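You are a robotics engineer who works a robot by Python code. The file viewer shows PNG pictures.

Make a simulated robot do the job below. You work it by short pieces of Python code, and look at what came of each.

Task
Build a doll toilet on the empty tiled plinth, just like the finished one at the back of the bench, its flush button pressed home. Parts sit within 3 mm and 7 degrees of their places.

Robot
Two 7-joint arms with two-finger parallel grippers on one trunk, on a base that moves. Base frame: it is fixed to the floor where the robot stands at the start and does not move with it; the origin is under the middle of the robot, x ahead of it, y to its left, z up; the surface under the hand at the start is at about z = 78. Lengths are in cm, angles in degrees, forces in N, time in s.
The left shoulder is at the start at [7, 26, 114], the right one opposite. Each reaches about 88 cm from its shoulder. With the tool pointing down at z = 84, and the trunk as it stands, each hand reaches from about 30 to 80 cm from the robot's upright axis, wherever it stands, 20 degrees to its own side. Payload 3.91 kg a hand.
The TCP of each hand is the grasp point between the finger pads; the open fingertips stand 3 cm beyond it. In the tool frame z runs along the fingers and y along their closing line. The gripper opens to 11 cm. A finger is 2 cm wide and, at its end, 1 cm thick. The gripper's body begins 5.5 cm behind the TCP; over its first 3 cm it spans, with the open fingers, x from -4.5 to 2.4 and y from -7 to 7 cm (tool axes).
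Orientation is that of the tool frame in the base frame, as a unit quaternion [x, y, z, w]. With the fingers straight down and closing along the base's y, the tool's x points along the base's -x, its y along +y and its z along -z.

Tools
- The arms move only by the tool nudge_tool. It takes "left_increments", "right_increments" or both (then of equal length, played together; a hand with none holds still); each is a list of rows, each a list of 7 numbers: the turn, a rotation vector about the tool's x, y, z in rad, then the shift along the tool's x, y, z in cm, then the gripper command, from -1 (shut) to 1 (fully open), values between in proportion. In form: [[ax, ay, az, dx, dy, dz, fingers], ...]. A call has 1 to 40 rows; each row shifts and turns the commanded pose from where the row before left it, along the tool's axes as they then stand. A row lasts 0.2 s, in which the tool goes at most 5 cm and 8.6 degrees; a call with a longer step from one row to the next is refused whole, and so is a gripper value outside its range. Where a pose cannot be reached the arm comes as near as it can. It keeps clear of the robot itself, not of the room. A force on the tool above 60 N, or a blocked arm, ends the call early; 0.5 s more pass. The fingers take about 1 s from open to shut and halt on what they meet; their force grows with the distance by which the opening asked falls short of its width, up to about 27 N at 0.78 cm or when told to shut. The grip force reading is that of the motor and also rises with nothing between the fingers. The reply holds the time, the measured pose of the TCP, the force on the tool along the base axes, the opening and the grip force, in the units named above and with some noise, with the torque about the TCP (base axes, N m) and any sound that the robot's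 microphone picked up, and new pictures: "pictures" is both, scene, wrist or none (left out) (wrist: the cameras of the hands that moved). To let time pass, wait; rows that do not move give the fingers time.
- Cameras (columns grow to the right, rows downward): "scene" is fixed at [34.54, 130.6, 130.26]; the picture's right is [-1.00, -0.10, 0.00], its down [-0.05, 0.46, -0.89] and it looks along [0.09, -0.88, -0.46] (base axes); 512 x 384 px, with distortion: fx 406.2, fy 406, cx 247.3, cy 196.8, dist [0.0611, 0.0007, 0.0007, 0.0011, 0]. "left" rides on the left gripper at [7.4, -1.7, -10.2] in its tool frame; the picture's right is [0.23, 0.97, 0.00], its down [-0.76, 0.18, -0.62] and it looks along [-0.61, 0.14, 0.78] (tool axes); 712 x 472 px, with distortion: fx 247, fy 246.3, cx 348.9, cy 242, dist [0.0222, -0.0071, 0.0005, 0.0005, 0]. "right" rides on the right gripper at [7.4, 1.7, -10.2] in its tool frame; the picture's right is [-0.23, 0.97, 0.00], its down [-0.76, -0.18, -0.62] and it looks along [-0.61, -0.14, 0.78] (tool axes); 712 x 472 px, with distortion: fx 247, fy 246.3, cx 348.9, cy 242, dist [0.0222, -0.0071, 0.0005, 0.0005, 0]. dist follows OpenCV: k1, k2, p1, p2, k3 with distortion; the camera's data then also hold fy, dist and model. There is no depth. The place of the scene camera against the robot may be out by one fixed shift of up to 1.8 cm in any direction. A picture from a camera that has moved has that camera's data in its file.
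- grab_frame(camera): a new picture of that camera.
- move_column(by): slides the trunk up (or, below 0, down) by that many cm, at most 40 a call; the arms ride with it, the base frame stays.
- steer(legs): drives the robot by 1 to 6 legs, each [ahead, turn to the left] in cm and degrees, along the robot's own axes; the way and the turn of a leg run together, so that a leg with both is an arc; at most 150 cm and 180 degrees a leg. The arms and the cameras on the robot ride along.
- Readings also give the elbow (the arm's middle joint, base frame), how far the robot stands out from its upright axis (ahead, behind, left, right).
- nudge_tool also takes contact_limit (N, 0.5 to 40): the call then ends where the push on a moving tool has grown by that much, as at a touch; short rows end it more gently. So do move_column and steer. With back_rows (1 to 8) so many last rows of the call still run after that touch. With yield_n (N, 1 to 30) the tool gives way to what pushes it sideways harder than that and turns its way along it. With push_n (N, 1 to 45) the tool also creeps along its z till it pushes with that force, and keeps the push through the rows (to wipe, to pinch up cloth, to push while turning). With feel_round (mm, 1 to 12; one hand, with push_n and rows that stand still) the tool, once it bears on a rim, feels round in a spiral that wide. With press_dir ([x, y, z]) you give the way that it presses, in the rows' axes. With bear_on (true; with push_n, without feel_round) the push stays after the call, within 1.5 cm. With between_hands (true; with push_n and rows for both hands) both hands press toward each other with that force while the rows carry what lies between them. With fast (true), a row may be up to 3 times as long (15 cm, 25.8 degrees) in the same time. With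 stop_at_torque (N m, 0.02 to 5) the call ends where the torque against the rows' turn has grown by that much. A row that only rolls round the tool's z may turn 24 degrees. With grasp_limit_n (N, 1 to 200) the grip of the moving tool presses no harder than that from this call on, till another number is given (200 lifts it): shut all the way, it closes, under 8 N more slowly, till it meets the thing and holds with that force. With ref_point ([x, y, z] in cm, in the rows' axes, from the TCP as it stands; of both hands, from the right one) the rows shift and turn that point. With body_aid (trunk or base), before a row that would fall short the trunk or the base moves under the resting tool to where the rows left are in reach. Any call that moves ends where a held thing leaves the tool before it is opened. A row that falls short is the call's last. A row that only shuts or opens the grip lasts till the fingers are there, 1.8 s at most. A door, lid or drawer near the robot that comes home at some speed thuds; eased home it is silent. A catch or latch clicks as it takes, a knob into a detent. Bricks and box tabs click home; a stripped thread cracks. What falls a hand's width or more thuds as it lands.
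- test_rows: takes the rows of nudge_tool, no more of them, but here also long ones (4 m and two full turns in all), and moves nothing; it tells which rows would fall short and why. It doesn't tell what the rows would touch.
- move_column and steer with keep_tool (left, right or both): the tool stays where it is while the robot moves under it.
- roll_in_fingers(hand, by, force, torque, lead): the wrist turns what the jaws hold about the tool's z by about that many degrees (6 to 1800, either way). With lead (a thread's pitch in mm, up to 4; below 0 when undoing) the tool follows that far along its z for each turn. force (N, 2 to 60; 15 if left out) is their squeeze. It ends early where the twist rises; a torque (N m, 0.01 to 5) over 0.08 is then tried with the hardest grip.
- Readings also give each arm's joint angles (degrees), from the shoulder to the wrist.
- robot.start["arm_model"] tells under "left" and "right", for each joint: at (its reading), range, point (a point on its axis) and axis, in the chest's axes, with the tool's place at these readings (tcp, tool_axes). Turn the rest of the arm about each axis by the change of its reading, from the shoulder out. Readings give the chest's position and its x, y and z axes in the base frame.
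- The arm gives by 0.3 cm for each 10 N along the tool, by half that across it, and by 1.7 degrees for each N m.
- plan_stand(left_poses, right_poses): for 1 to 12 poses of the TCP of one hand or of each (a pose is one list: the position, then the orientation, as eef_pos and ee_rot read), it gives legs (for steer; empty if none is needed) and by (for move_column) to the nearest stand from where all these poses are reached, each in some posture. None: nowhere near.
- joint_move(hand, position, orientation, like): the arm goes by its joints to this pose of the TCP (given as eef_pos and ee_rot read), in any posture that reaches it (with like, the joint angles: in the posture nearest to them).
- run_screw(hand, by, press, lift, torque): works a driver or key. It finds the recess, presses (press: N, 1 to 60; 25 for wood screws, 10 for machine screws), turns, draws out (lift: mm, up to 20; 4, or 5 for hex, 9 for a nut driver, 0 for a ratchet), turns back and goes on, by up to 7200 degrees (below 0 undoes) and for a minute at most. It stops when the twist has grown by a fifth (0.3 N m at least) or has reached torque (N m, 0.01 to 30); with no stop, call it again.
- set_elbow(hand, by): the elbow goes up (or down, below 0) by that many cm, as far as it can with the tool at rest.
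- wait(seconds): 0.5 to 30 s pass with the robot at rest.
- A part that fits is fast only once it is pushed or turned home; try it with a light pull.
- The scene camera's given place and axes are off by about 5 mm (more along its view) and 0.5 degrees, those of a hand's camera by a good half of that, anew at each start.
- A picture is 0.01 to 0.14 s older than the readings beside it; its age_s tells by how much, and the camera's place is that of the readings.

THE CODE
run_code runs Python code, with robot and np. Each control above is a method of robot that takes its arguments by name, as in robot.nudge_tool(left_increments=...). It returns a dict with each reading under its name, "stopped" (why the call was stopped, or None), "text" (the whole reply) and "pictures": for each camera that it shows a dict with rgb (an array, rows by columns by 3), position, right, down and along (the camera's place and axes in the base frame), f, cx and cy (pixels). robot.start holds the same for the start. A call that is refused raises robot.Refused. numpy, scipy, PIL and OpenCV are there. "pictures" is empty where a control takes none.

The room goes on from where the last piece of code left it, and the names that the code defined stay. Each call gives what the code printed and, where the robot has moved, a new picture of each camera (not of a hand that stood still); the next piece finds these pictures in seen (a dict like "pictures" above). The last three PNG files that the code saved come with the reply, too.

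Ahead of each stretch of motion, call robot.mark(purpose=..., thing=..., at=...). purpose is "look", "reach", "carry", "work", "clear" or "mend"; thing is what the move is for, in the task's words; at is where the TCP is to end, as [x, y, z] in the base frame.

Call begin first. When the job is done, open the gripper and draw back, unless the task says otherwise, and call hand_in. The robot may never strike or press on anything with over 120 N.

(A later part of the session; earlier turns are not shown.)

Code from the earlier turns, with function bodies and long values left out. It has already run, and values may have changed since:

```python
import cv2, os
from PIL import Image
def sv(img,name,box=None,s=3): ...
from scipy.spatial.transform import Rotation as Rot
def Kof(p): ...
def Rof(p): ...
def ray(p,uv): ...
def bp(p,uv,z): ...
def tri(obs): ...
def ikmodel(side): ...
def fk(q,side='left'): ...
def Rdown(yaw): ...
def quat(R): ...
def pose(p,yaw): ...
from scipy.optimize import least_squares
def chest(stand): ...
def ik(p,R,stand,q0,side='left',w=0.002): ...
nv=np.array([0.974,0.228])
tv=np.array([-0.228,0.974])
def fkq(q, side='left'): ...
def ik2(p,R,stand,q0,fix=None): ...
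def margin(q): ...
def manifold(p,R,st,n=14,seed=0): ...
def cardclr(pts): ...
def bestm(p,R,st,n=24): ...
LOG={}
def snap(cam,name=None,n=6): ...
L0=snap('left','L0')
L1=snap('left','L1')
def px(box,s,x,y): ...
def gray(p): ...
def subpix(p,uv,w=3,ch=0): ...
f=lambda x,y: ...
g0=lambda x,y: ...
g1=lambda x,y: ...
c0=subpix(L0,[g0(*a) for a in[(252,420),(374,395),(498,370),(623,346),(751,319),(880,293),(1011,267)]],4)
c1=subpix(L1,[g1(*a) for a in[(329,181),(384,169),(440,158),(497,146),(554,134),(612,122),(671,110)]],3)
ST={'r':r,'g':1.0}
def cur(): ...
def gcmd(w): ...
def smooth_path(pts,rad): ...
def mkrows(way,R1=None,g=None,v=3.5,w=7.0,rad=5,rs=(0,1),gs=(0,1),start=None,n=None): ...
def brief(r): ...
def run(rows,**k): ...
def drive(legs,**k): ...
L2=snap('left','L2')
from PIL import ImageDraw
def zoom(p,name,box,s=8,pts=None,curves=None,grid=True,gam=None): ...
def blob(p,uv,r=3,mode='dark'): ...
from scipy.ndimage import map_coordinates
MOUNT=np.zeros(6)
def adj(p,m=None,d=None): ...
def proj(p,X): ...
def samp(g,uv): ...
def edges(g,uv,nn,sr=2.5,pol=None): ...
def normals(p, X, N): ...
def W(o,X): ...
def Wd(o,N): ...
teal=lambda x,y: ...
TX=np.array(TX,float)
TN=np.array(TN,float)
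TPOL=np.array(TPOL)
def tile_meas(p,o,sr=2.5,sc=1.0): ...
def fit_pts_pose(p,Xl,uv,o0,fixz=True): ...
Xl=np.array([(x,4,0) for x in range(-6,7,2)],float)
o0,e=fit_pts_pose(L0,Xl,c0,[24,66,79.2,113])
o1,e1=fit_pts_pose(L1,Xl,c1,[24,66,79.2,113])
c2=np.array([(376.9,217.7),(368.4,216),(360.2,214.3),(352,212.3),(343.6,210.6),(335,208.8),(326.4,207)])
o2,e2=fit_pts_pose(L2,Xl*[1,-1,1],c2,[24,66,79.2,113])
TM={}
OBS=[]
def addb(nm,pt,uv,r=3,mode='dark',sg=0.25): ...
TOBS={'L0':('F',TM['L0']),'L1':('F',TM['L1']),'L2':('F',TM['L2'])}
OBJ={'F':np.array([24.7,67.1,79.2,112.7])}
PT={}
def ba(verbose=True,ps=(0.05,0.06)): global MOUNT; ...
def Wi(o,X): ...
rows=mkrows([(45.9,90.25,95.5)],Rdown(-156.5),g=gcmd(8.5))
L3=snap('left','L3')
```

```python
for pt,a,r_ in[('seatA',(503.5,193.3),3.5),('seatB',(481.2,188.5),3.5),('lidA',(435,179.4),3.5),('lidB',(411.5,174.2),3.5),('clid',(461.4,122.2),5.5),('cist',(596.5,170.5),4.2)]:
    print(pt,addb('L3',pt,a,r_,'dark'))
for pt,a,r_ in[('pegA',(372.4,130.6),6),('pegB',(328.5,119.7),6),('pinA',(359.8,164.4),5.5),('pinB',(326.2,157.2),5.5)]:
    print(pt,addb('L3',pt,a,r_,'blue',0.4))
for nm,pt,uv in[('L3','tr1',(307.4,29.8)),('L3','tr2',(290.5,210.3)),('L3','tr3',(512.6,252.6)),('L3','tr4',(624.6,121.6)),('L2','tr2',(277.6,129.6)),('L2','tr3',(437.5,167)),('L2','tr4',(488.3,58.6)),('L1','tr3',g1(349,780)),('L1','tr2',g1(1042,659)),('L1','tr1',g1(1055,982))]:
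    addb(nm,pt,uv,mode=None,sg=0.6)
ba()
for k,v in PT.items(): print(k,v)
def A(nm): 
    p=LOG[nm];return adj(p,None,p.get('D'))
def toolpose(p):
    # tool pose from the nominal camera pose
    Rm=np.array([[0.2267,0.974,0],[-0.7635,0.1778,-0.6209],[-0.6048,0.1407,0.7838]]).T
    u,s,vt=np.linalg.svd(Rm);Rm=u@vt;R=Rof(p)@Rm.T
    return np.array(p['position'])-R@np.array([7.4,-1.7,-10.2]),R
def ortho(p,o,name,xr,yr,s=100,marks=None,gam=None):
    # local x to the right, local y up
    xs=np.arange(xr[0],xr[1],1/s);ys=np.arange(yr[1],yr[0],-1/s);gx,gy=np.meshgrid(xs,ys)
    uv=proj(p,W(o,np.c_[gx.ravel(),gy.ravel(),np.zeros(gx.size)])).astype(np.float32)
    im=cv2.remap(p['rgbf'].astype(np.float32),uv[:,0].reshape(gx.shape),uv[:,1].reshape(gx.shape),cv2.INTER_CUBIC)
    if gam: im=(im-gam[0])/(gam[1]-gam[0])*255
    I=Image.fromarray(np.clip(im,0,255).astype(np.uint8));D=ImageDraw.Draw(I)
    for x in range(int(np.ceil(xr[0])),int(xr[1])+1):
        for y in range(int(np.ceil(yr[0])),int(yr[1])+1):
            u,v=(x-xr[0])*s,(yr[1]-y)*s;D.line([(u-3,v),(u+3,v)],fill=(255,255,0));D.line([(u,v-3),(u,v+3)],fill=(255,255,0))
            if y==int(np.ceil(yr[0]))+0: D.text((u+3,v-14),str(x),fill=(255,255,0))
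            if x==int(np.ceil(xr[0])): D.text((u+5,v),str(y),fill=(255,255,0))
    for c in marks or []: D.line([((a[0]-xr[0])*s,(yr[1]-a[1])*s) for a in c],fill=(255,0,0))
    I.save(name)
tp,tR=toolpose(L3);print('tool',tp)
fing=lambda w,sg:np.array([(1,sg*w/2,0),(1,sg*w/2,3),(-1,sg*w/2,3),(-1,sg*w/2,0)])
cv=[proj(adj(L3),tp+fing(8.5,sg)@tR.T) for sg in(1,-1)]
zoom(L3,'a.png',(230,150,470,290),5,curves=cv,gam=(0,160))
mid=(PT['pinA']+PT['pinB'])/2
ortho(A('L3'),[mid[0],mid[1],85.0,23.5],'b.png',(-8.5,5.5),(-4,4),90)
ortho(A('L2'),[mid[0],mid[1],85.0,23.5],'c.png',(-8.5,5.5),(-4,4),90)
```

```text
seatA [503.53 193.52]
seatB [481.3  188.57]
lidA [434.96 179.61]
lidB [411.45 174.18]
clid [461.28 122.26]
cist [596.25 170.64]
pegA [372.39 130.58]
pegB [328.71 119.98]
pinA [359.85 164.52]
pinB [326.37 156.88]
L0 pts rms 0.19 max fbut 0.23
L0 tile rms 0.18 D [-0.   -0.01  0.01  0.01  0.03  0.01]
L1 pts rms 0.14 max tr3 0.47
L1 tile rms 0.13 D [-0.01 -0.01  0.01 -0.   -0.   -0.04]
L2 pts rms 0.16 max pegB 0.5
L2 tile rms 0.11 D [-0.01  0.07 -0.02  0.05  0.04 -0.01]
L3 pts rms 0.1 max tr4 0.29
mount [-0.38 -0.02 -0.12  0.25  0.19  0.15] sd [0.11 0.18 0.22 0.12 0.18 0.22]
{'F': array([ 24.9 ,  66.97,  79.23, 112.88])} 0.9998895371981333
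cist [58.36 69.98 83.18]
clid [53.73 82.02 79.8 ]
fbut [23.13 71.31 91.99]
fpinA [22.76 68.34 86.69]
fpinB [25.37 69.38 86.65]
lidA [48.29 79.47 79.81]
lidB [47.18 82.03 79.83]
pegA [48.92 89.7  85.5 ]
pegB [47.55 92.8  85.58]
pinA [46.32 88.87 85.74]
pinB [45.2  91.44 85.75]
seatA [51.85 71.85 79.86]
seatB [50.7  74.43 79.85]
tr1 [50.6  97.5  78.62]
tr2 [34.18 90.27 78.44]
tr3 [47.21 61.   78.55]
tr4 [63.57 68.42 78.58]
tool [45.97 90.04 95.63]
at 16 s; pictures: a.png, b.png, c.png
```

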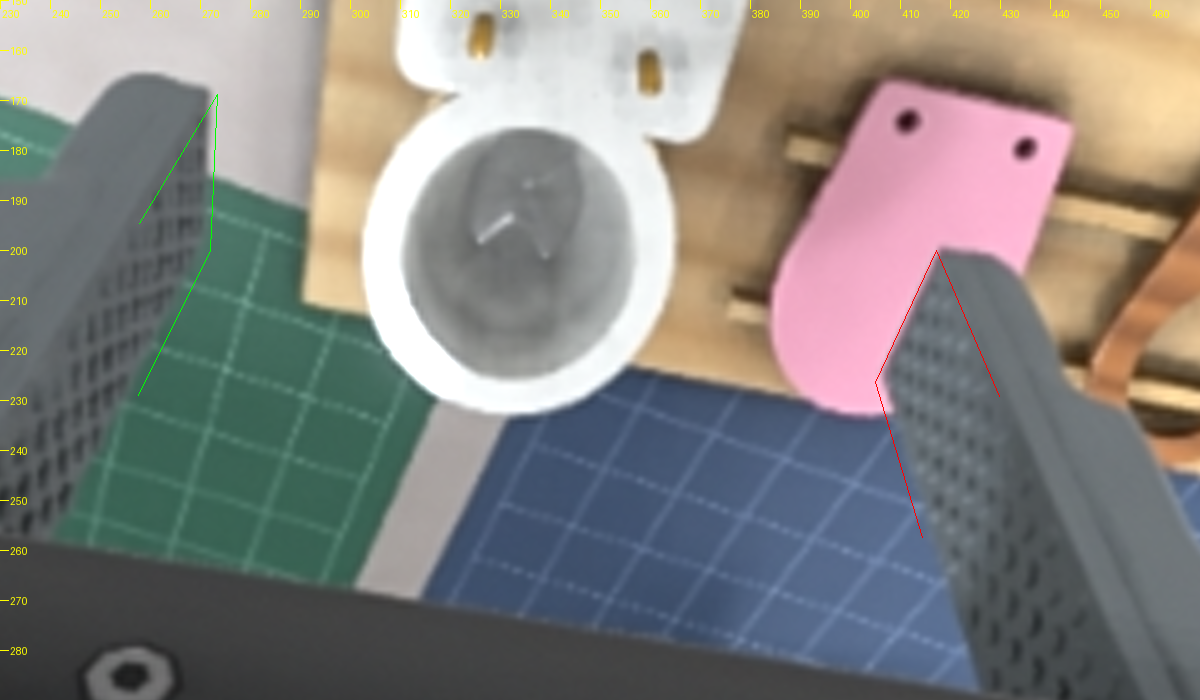

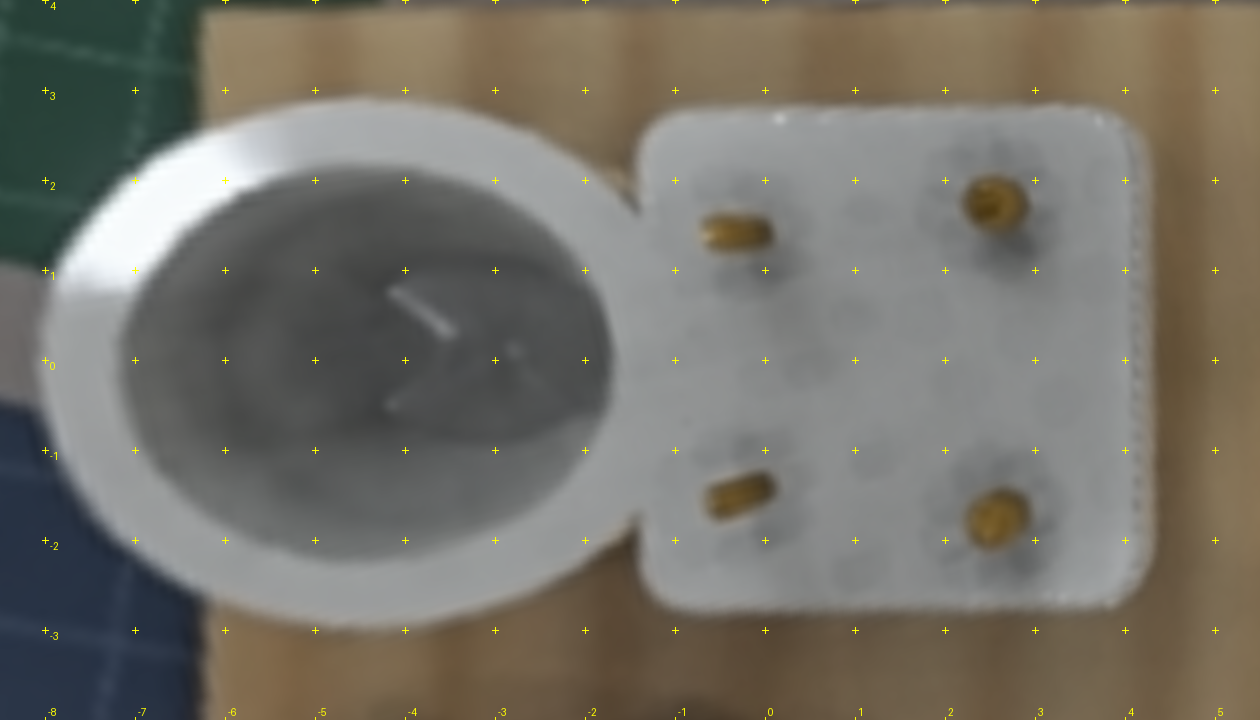

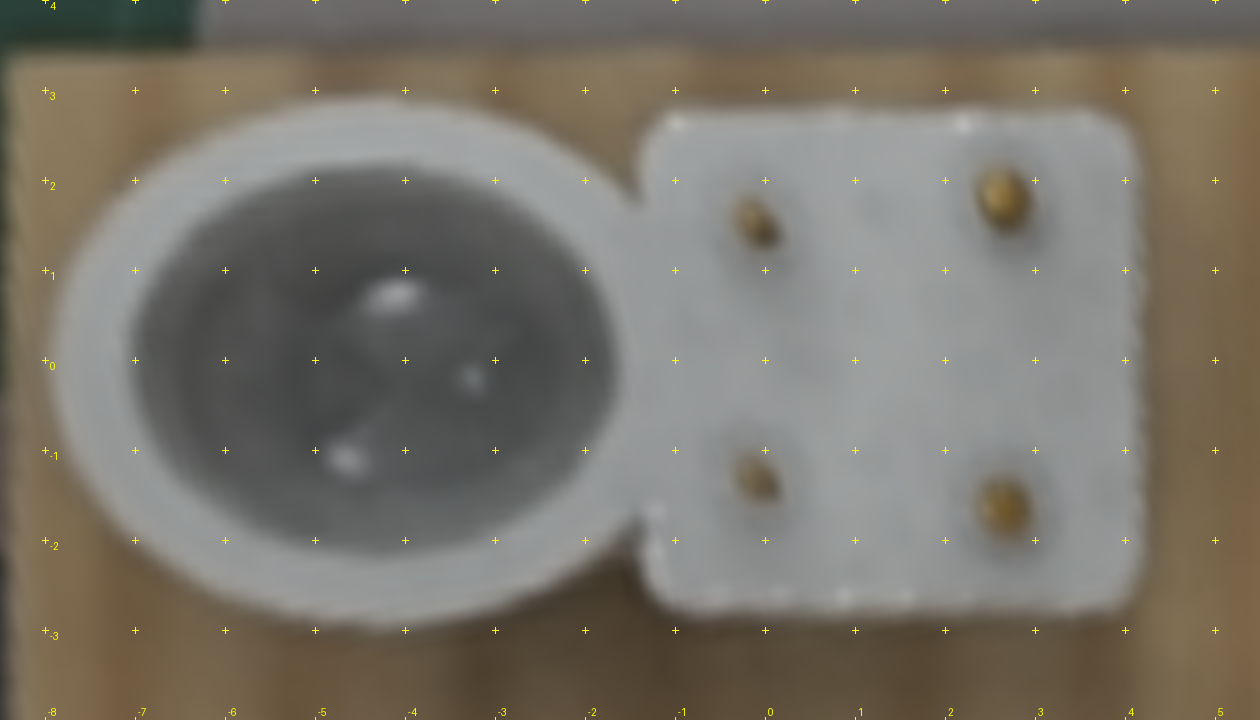

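```python
ob=np.array([mid[0],mid[1],85.2,23.5])
tgt=W(ob,[0.2,0,0.4])[0];print(tgt)
ST['pose']=toolpose(L3)
def curavg(p):
    a,Ra=toolpose(p);b,Rb=cur()
    return (a+b)/2,Rot.from_matrix([Ra,Rb]).mean().as_matrix()
rows=mkrows([tgt+[0,0,5],tgt],Rdown(-156.5),g=gcmd(7.2),v=2.0,start=curavg(L3))
robot.mark(purpose='reach',thing='toilet bowl',at=list(map(float,tgt)))
run(rows)
L4=snap('left','L4');print(toolpose(L4)[0])
zoom(L4,'a.png',(220,90,480,310),5)
```

```text
[45.94 90.24 85.6 ]
t 17.7 p [46.03 90.3  85.58] yaw,tilt [-156.46    0.05    0.22] F [0.1, -0.8, -0.5] M [-0.01, -0.01, 0.03] w 7.15 ff 0.1 q [88.3, 126.5, -147.3, 94.9, -31.5, -3.4, -23.5] elb [36.24, 96.95, 132.23] base [-16.39, 70.02, -76.5] chest z 134.24 stopped None
   | left joints allow a turn about the tool's z of: [140.0, -210.0]
[45.81 90.25 85.48]
at 18 s; pictures: scene, left, a.png
```

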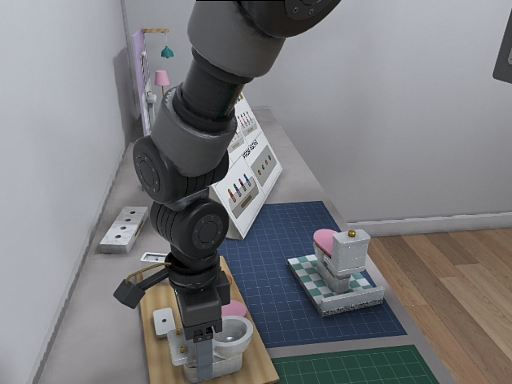

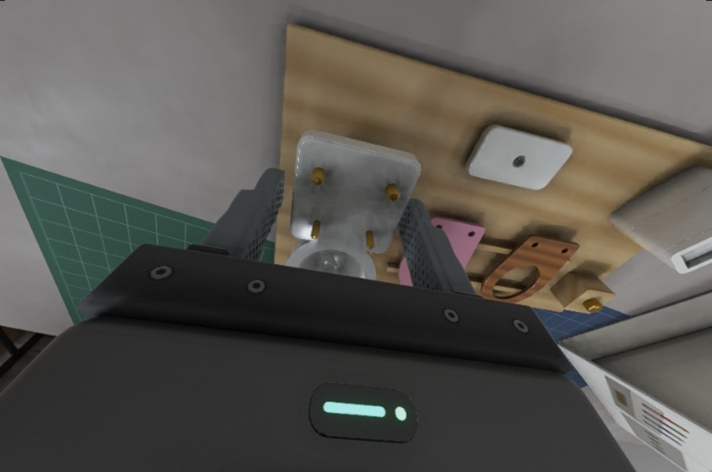

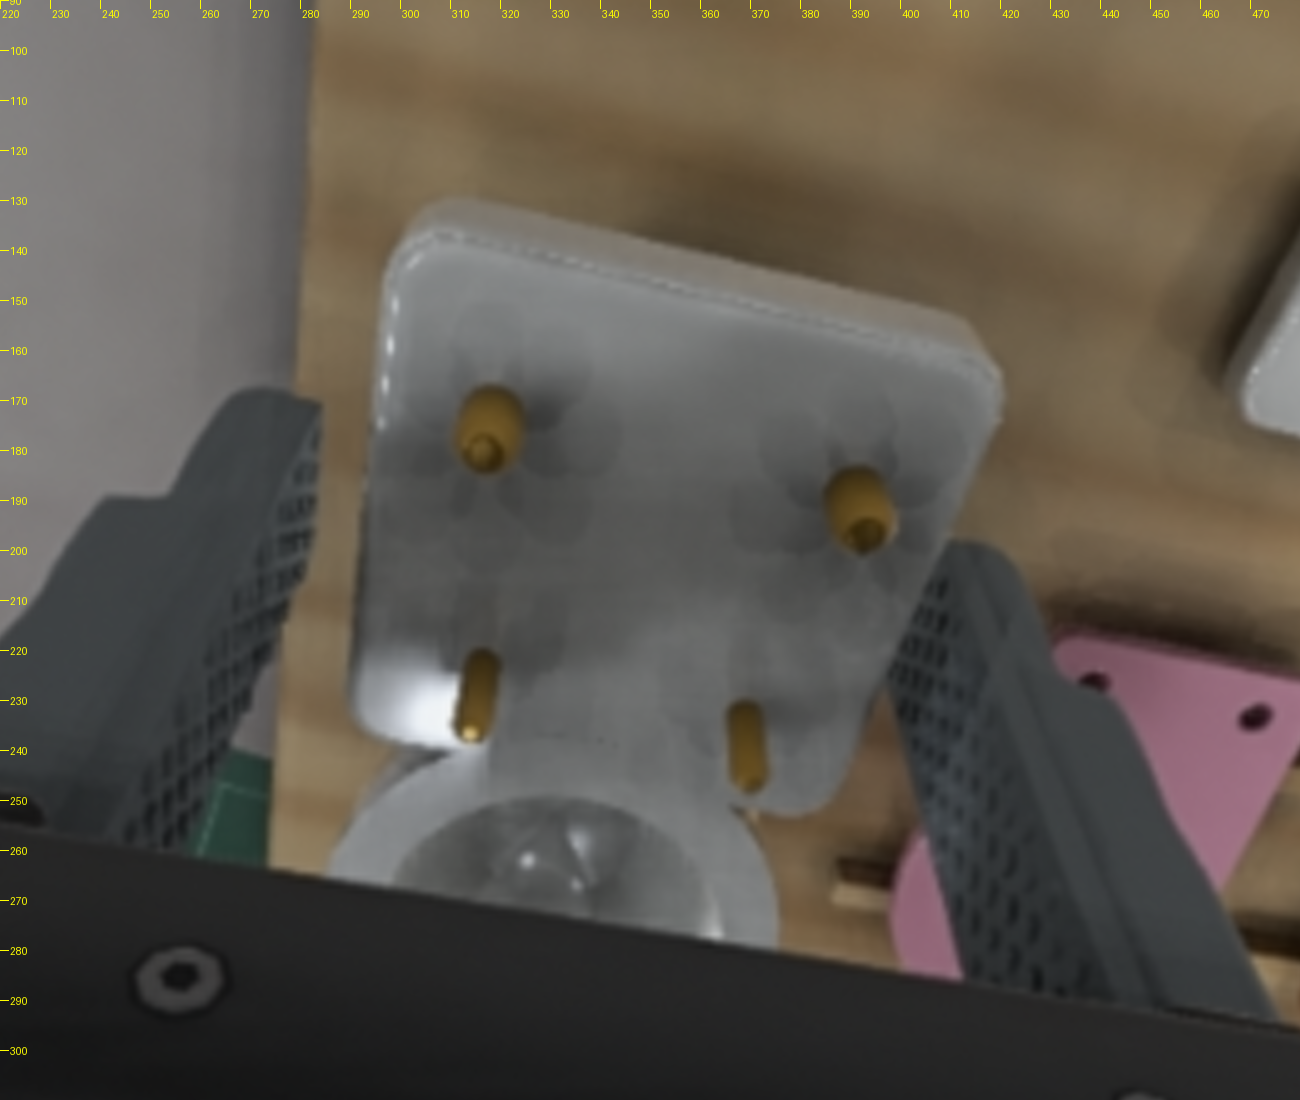

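```python
from scipy.spatial import ConvexHull
def T4(p,R): 
    T=np.eye(4);T[:3,:3]=R;T[:3,3]=p;return T
def To(o):  # x,y,z,yaw[,pitch,roll]
    e=list(o[3:])+[0]*(6-len(o));return T4(o[:3],Rot.from_euler('ZYX',e,degrees=True).as_matrix())
def oT(T): return np.r_[T[:3,3],Rot.from_matrix(T[:3,:3]).as_euler('ZYX',degrees=True)]
def ap(T,X): return np.array(X,float).reshape(-1,3)@T[:3,:3].T+T[:3,3]
def ell(cx,cy,z,a,b=None,n=40):
    t=np.linspace(0,2*np.pi,n,endpoint=False);b=a if b is None else b
    return np.c_[cx+a*np.cos(t),cy+b*np.sin(t),np.full(n,z)]
def rrect(x0,x1,hy,z,r,n=7):
    out=[]
    for cx,cy,a0 in[(x1-r,hy-r,0),(x0+r,hy-r,90),(x0+r,-hy+r,180),(x1-r,-hy+r,270)]:
        t=np.radians(a0+np.linspace(0,90,n));out.append(np.c_[cx+r*np.cos(t),cy+r*np.sin(t),np.full(n,z)])
    return np.vstack(out)
def peg(x,y,z0,h,r,tl,rt): return np.vstack([ell(x,y,z0,r,n=20),ell(x,y,z0+h-tl,r,n=20),ell(x,y,z0+h,rt,n=20)])
def hull(uv):
    i=cv2.convexHull(uv.astype(np.float32),returnPoints=False).ravel();P=uv[i]
    if np.sum(P[:,0]*np.roll(P[:,1],-1)-P[:,1]*np.roll(P[:,0],-1))<0: P=P[::-1];i=i[::-1]
    return P,i
def sdist(P,m):
    e=np.roll(P,-1,0)-P;l=np.linalg.norm(e,axis=1);k=l>1e-4;n=np.c_[e[k,1],-e[k,0]]/l[k,None]
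    return ((m[:,None,:]-P[k][None])*n[None]).sum(2).max(1)
def chan(p,c):
    a=p['rgbf']
    return {'y':a.mean(2),'r':a[:,:,0],'g':a[:,:,1],'b':a[:,:,2],'br':a[:,:,2]-a[:,:,0],'gr':a[:,:,1]-a[:,:,0],'bg':a[:,:,2]-a[:,:,1],'rb':a[:,:,0]-a[:,:,2]}[c]
def bodymask(uv): return (uv[:,1]<243+(uv[:,0]-143)*0.1575-5)&(uv[:,1]>4)&(uv[:,0]>4)&(uv[:,0]<707)
def sil_meas(p,T,V,c,pol,sel=None,sr=2.5,step=1.5,thr=3,mask=None):
    P,i=hull(proj(p,ap(T,V)));VL=V[i];Q=np.roll(P,-1,0);l=np.linalg.norm(Q-P,axis=1);d=np.r_[0,np.cumsum(l)]
    s=np.arange(0,d[-1],step);k=np.clip(np.searchsorted(d,s,'right')-1,0,len(P)-1);u=((s-d[k])/np.maximum(l[k],1e-9))[:,None]
    uv=P[k]+(Q[k]-P[k])*u;e=(Q-P)[k]/np.maximum(l[k,None],1e-9);nn=np.c_[e[:,1],-e[:,0]];XL=VL[k]+(np.roll(VL,-1,0)[k]-VL[k])*u
    ok=bodymask(uv) if p['rgbf'].shape[1]==712 else np.ones(len(uv),bool)
    if sel: ok&=sel(XL)
    if mask: ok&=mask(uv)
    if not ok.any(): return np.zeros((0,2))
    m,q=edges(chan(p,c),uv[ok],nn[ok],sr,pol);return m[q>thr]
def sfit(model,par,free,views,it=3,sr=2.5,prior=None,show=None,gam=None,quiet=False):
    # model(par,viewname) -> list of (T, V, channel, polarity, selector); views: name -> (picture, mask)
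    par=dict(par);par0=dict(par)
    for k in range(it):
        M={n:[sil_meas(p,T,V,c,pol,sel,sr if k==0 else min(sr,1.8),mask=mk) for T,V,c,pol,sel in model(par,n)] for n,(p,mk) in views.items()}
        def f(x,rep=False):
            q=dict(par);q.update(zip(free,x));res=[]
            for n,(p,mk) in views.items():
                for j,((T,V,c,pol,sel),m) in enumerate(zip(model(q,n),M[n])):
                    if len(m):
                        e=sdist(hull(proj(p,ap(T,V)))[0],m);res.append(e/0.3)
                        if rep: print('  ',n,j,len(m),'med %.2f sd %.2f'%(np.median(e),e.std()))
            for kk,sg in (prior or {}).items(): res.append([(q[kk]-par0[kk])/sg*2])
            return np.concatenate(res)
        s=least_squares(f,[par[k_] for k_ in free],loss='cauchy',f_scale=1.5,diff_step=None,x_scale=1.0,max_nfev=40)
        par.update(zip(free,map(float,s.x)))
    if not quiet: f(s.x,True)
    sd=np.sqrt(np.diag(np.linalg.pinv(s.jac.T@s.jac)));print({k_:'%.3f(%.3f)'%(par[k_],sd[i]) for i,k_ in enumerate(free)})
    for fn,(n,box,sc) in (show or {}).items():
        p=views[n][0];cv=[hull(proj(p,ap(T,V)))[0] for T,V,*_ in model(par,n)]
        zoom(p,fn,box,sc,pts=None,curves=[np.vstack([c,c[:1]]) for c in cv],gam=gam)
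    return par
PK=['x','y','z','yaw','pit','rol']
def Tp(q,pre=''): return To([q[pre+k] for k in PK])
def bowl_parts(q,T):
    o=[(T,peg(0,s*q['pny'],0,q['pnh'],q['pnr'],0.2,q['pnr']*0.5),'br',1,None) for s in(1,-1)]
    o+=[(T,peg(q['pgx'],s*q['pgy'],0,q['pgh'],q['pgr'],0.3,q['pgr']*0.5),'br',1,None) for s in(1,-1)]
    o.append((T,ell(q['ec'],0,0,q['ia'],q['ib']),'y',1,None))
    o.append((T,ell(q['ec'],0,-0.05,q['oa'],q['ob']),'b',-1,lambda X:X[:,0]<-2.3))
    o.append((T,np.vstack([rrect(q['d0'],q['d1'],q['dw'],z,q['dr']) for z in(-0.08,-q['dt'])]),'b',-1,lambda X:(X[:,0]>-0.8)))
    return o
for pt,a,r_ in[('seatA',(561,245.5),3.5),('seatB',(535.5,241.5),3.5),('lidA',(471,233.3),4),('clid',(519,161),7.5)]:
    print(pt,addb('L4',pt,a,r_,'dark'))
for pt,uv in[('tr1',(287.3,24.3))]: addb('L4',pt,uv,mode=None,sg=0.8)
OBS[:]=[o for o in OBS if o[1][:3] not in('peg','pin')]
ba()
BW=dict(x=ob[0],y=ob[1],z=85.2,yaw=23.5,pit=0,rol=0,pny=1.4,pnh=1.2,pnr=0.18,pgx=2.7,pgy=1.7,pgh=0.7,pgr=0.3,ec=-4.4,ia=2.7,ib=2.17,oa=3.52,ob=2.92,d0=-1.4,d1=4.2,dw=2.78,dr=0.6,dt=1.0)
mk4=lambda uv:~((uv[:,0]>396)&(uv[:,1]>195))
BW=sfit(lambda q,n:bowl_parts(q,Tp(q)),BW,['x','y','z','yaw','pny','pnh','pnr','pgx','pgy','pgh','pgr','ec','ia','ib','oa','ob','d1','dw','dr','dt'],{'L2':(A('L2'),None),'L3':(A('L3'),None),'L4':(A('L4'),mk4)},prior={'dt':0.2},show={'a.png':('L4',(270,115,440,290),7),'b.png':('L3',(290,80,400,245),7)})
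```

```text
seatA [559.09 245.32]
seatB [534.54 244.42]
lidA [470.96 233.55]
clid [518.54 161.2 ]
L0 pts rms 0.22 max fbut 0.28
L0 tile rms 0.18 D [-0.   -0.01  0.01  0.02  0.02  0.03]
L1 pts rms 0.38 max seatA 1.59
L1 tile rms 0.13 D [ 0.01 -0.01  0.01 -0.01 -0.02 -0.02]
L2 pts rms 0.14 max tr4 0.45
L2 tile rms 0.11 D [-0.02  0.03 -0.02  0.05  0.03  0.01]
L3 pts rms 0.64 max seatA 1.98
L4 pts rms 0.23 max seatA 0.49
mount [-0.45  0.03 -0.11  0.22  0.12  0.09] sd [0.11 0.18 0.22 0.12 0.18 0.21]
{'F': array([ 24.86,  66.96,  79.18, 112.88])} 1.0000259142836017
   L2 0 8 med -0.13 sd 0.30
   L2 1 8 med 0.08 sd 0.30
   L2 2 11 med -0.47 sd 0.29
   L2 3 11 med -0.27 sd 0.15
   L2 4 73 med -0.19 sd 0.22
   L2 5 67 med -0.17 sd 0.25
   L2 6 87 med -0.14 sd 0.34
   L3 0 15 med -0.10 sd 0.16
   L3 1 15 med -0.22 sd 0.21
   L3 2 19 med -0.26 sd 0.32
   L3 3 18 med -0.32 sd 0.17
   L3 4 102 med 0.09 sd 0.18
   L3 5 90 med 0.12 sd 0.17
   L3 6 137 med 0.09 sd 0.22
   L4 0 29 med 0.02 sd 0.16
   L4 1 29 med 0.08 sd 0.24
   L4 2 32 med 0.10 sd 0.17
   L4 3 29 med 0.13 sd 0.23
   L4 4 51 med -0.05 sd 0.53
   L4 5 15 med -0.21 sd 0.33
   L4 6 180 med -0.06 sd 0.62
{'x': '45.680(0.008)', 'y': '90.184(0.004)', 'z': '85.144(0.010)', 'yaw': '24.003(0.025)', 'pny': '1.415(0.003)', 'pnh': '1.165(0.016)', 'pnr': '0.171(0.003)', 'pgx': '2.733(0.009)', 'pgy': '1.722(0.003)', 'pgh': '0.836(0.020)', 'pgr': '0.269(0.004)', 'ec': '-4.268(0.009)', 'ia': '2.711(0.005)', 'ib': '2.179(0.005)', 'oa': '3.647(0.011)', 'ob': '2.921(0.004)', 'd1': '4.240(0.010)', 'dw': '2.774(0.003)', 'dr': '0.520(0.012)', 'dt': '1.090(0.023)'}
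at 18 s; pictures: a.png, b.png
```

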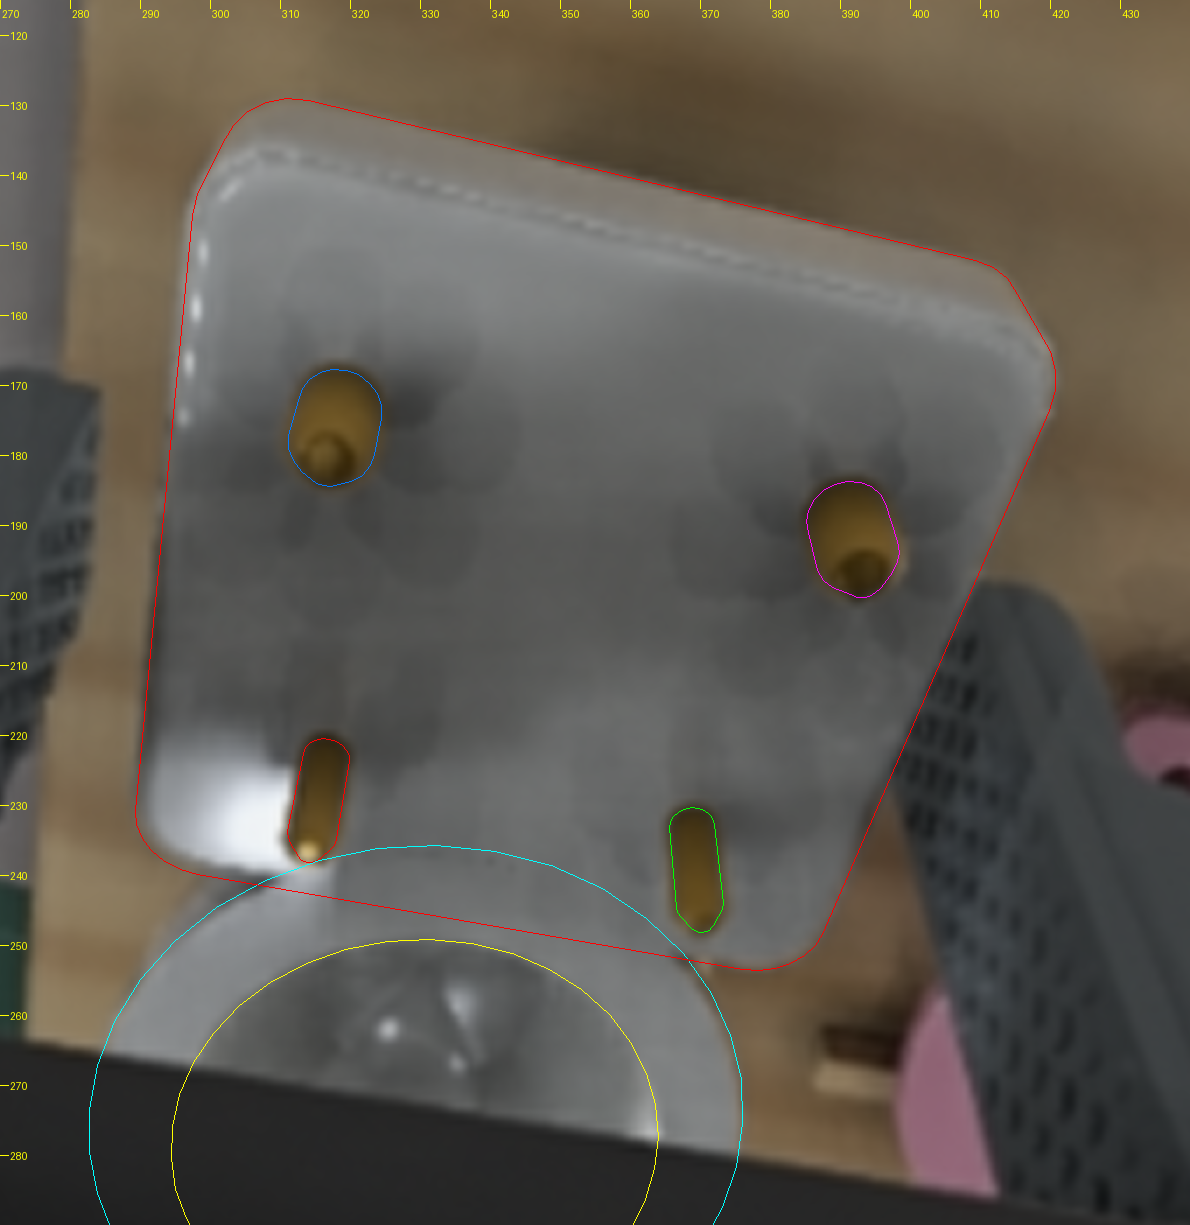

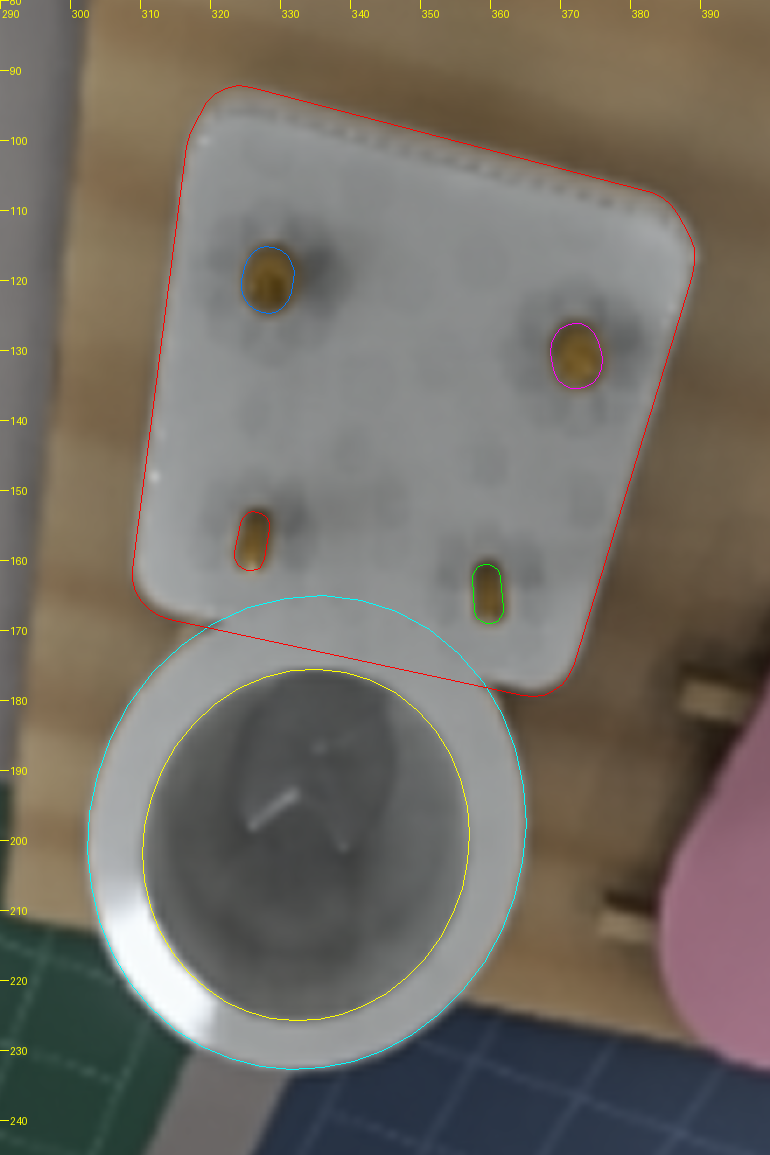

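```python
OBS[:]=[o for o in OBS if not(o[0]=='L4' and o[1][:4]=='seat')]
ba(False)
for pt in('seatA','seatB'):
    u=proj(A('L4'),PT[pt])[0];print(u,addb('L4',pt,u,3.5,'dark'))
ba()
BW=sfit(lambda q,n:bowl_parts(q,Tp(q)),BW,['x','y','z','yaw','pny','pnh','pnr','pgx','pgy','pgh','pgr','ec','ia','ib','oa','ob','d1','dw','dr','dt'],{'L2':(A('L2'),None),'L3':(A('L3'),None),'L4':(A('L4'),mk4)},prior={'dt':0.2},quiet=True)
def grip(g,n=1,**k): return run([[0,0,0,0,0,0,float(g)]]*n,**k)
grip(-1)
L5=snap('left','L5');print(toolpose(L5)[0])
zoom(L5,'a.png',(220,90,480,310),5)
```

```text
[564.69 250.7 ] [564.14 250.53]
[534.68 244.71] [534.54 244.42]
L0 pts rms 0.2 max fbut 0.25
L0 tile rms 0.18 D [-0.   -0.01  0.01  0.01  0.02  0.02]
L1 pts rms 0.17 max tr3 0.5
L1 tile rms 0.13 D [ 0.01 -0.01  0.01 -0.   -0.02 -0.02]
L2 pts rms 0.13 max tr4 0.41
L2 tile rms 0.11 D [-0.03  0.04 -0.01  0.05  0.04  0.01]
L3 pts rms 0.13 max tr1 0.28
L4 pts rms 0.15 max tr1 0.4
mount [-0.44  0.   -0.15  0.24  0.13  0.1 ] sd [0.11 0.19 0.22 0.12 0.18 0.21]
{'F': array([ 24.87,  66.96,  79.2 , 112.9 ])} 0.9999904069380198
{'x': '45.672(0.008)', 'y': '90.172(0.004)', 'z': '85.091(0.010)', 'yaw': '23.977(0.025)', 'pny': '1.414(0.003)', 'pnh': '1.177(0.017)', 'pnr': '0.171(0.003)', 'pgx': '2.731(0.009)', 'pgy': '1.721(0.003)', 'pgh': '0.841(0.019)', 'pgr': '0.268(0.003)', 'ec': '-4.299(0.009)', 'ia': '2.730(0.005)', 'ib': '2.185(0.005)', 'oa': '3.665(0.011)', 'ob': '2.928(0.004)', 'd1': '4.237(0.010)', 'dw': '2.782(0.003)', 'dr': '0.531(0.012)', 'dt': '1.093(0.023)'}
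t 19.6 p [46.05 90.3  85.64] yaw,tilt [-156.46    0.07    0.34] F [-0.5, 0.0, 0.5] M [0.01, -0.05, -0.02] w 5.56 ff 26.9 q [88.1, 126.5, -147.2, 94.9, -31.5, -3.3, -23.6] elb [35.94, 97.2, 132.36] base [-16.38, 70.02, -76.5] chest z 134.23 stopped None
   | left joints allow a turn about the tool's z of: [140.0, -210.0]
[45.8  90.44 85.7 ]
at 20 s; pictures: scene, left, a.png
```

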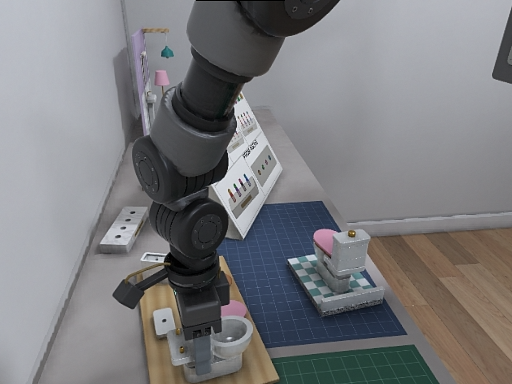

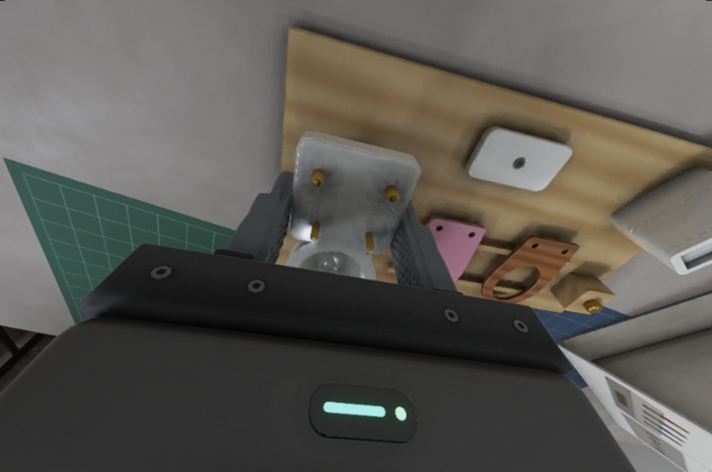

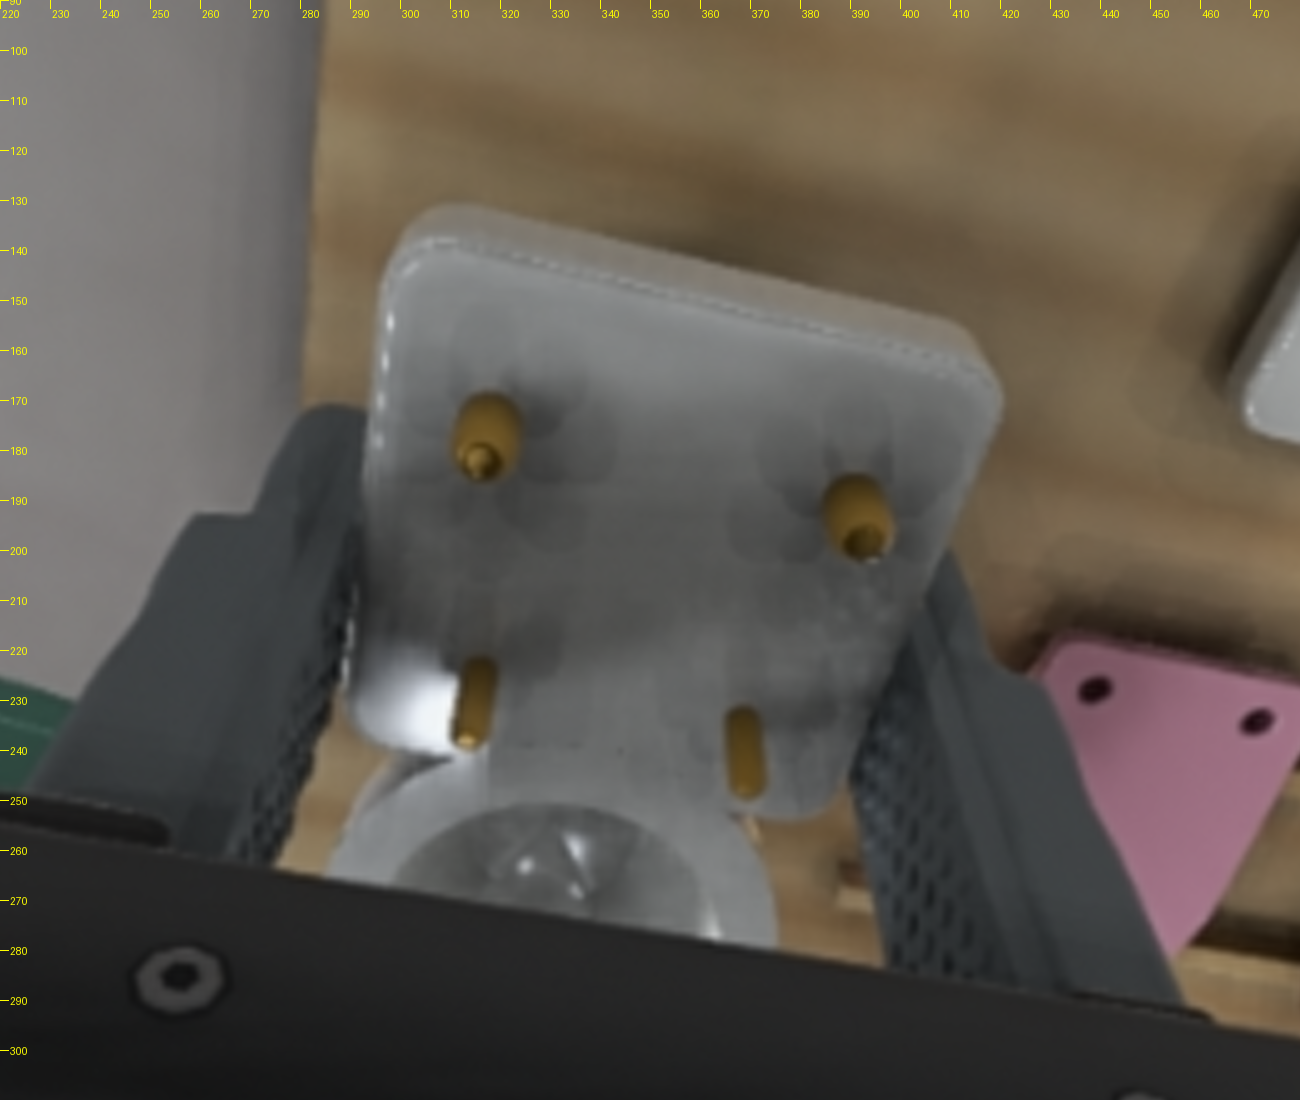

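```python
def camT(p): return T4(np.array(p['position']),Rof(p))
def inhand(nm): return adj(LOG[nm])
mk5=lambda uv:~(((uv[:,0]>385)&(uv[:,1]>195))|((uv[:,0]<300)&(uv[:,1]>168)&(uv[:,1]<250)))
B5=sfit(lambda q,n:bowl_parts(q,Tp(q)),BW,PK,{'L5':(adj(L5),mk5)},sr=3,quiet=True)
Tc_b=np.linalg.inv(camT(adj(L5)))@Tp(B5)
print(oT(Tp(B5)))
p0,R0_=curavg(L5)
rows=mkrows([p0+[0,0,14],(51.8,63.8,115.5)],Rdown(-177.7),v=3.2,rad=10,rs=(0.15,1),start=(p0,R0_))
t=robot.test_rows(left_increments=rows)['text'];print(len(rows),t)
if t.startswith('every'):
    robot.mark(purpose='carry',thing='toilet bowl',at=[71.5,0,86.2])
    run(rows)
    L6=snap('left','L6')
```

```text
{'x': '45.559(0.002)', 'y': '90.360(0.003)', 'z': '85.302(0.006)', 'yaw': '23.589(0.059)', 'pit': '-0.089(0.094)', 'rol': '0.854(0.182)'}
[45.56 90.36 85.3  23.59 -0.09  0.85]
17 every row is in reach
t 23.6 p [ 51.71  63.71 115.55] yaw,tilt [-178.05   -0.     -0.11] F [-0.5, -0.1, -1.4] M [0.0, -0.04, -0.01] w 5.56 ff 27.4 q [33.0, 119.9, -49.1, 114.3, -68.6, 17.5, -3.7] elb [41.52, 84.52, 148.99] base [-16.38, 70.02, -76.5] chest z 133.74 stopped None
   | left joints allow a turn about the tool's z of: [170.0, -170.0]
at 24 s; pictures: scene, left
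```

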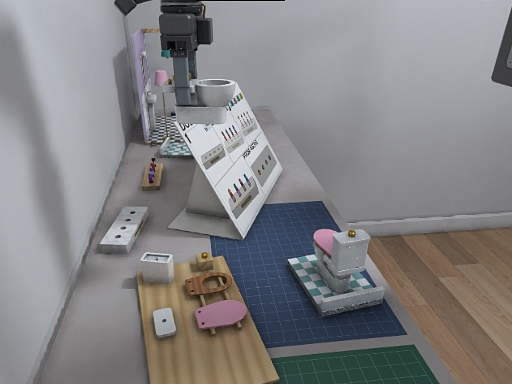

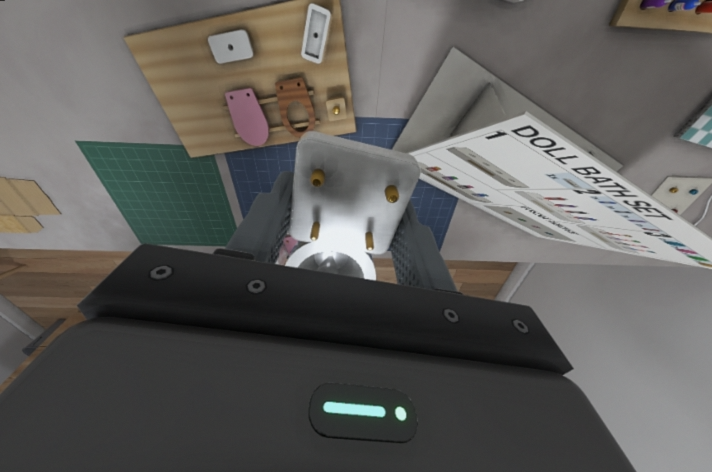

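```python
X,e=tri([(A('L2'),(446.5,198.5)),(A('L3'),(515,286)),(A('L6'),(527,112))]);print(X,e)
for pt in('seatA','seatB','lidA','lidB','clid','cist'):
    u=proj(A('L6'),PT[pt])[0];print(u,addb('L6',pt,u,3,'dark'))
def leg_to(t_goal):
    x,y,h=ST['r']['robot x, y, heading'];t=np.dot([x,y],tv);n=np.dot([x,y],nv)
    d=t-t_goal
    # turn that brings the base back to n=0 over the leg
    turn=2*((-76.8-h)+np.degrees(np.arcsin(-n/d)))*0.5
    return [[float(d),float(np.clip(turn,-2,2)) if abs(turn)>0.5 else 0.0]]
print(leg_to(12))
if X[2]<106:
    drive([[60,0]])
    L7=snap('left','L7');print(toolpose(L7)[0])
    zoom(L7,'a.png',(300,0,500,180),6)
```

```text
[47.44 44.05 75.96] [array([36.2,  4.6]), array([44.5, -0.7]), array([-88.4,  38.3])]
[298.61  84.09] [298.14  83.99]
[281.32  87.15] [280.98  87.32]
[248.04  94.35] [247.65  94.27]
[231.48  97.12] [231.04  97.13]
[230.32  46.88] [230.26  46.88]
[315.52  34.97] [315.36  34.88]
[[59.93411999999999, 0.0]]
t 27.6 p [ 65.42   5.66 115.45] yaw,tilt [-177.94    0.     -0.  ] F [-0.4, 1.2, -2.5] M [-0.03, -0.03, -0.02] w 5.56 ff 26.9 q [33.0, 119.9, -49.2, 114.4, -68.6, 17.5, -3.7] elb [55.58, 26.21, 149.23] base [-2.5, 12.12, -76.5] chest z 133.97 stopped None
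[ 65.39   5.67 115.46]
at 28 s; pictures: scene, right, left, a.png
```

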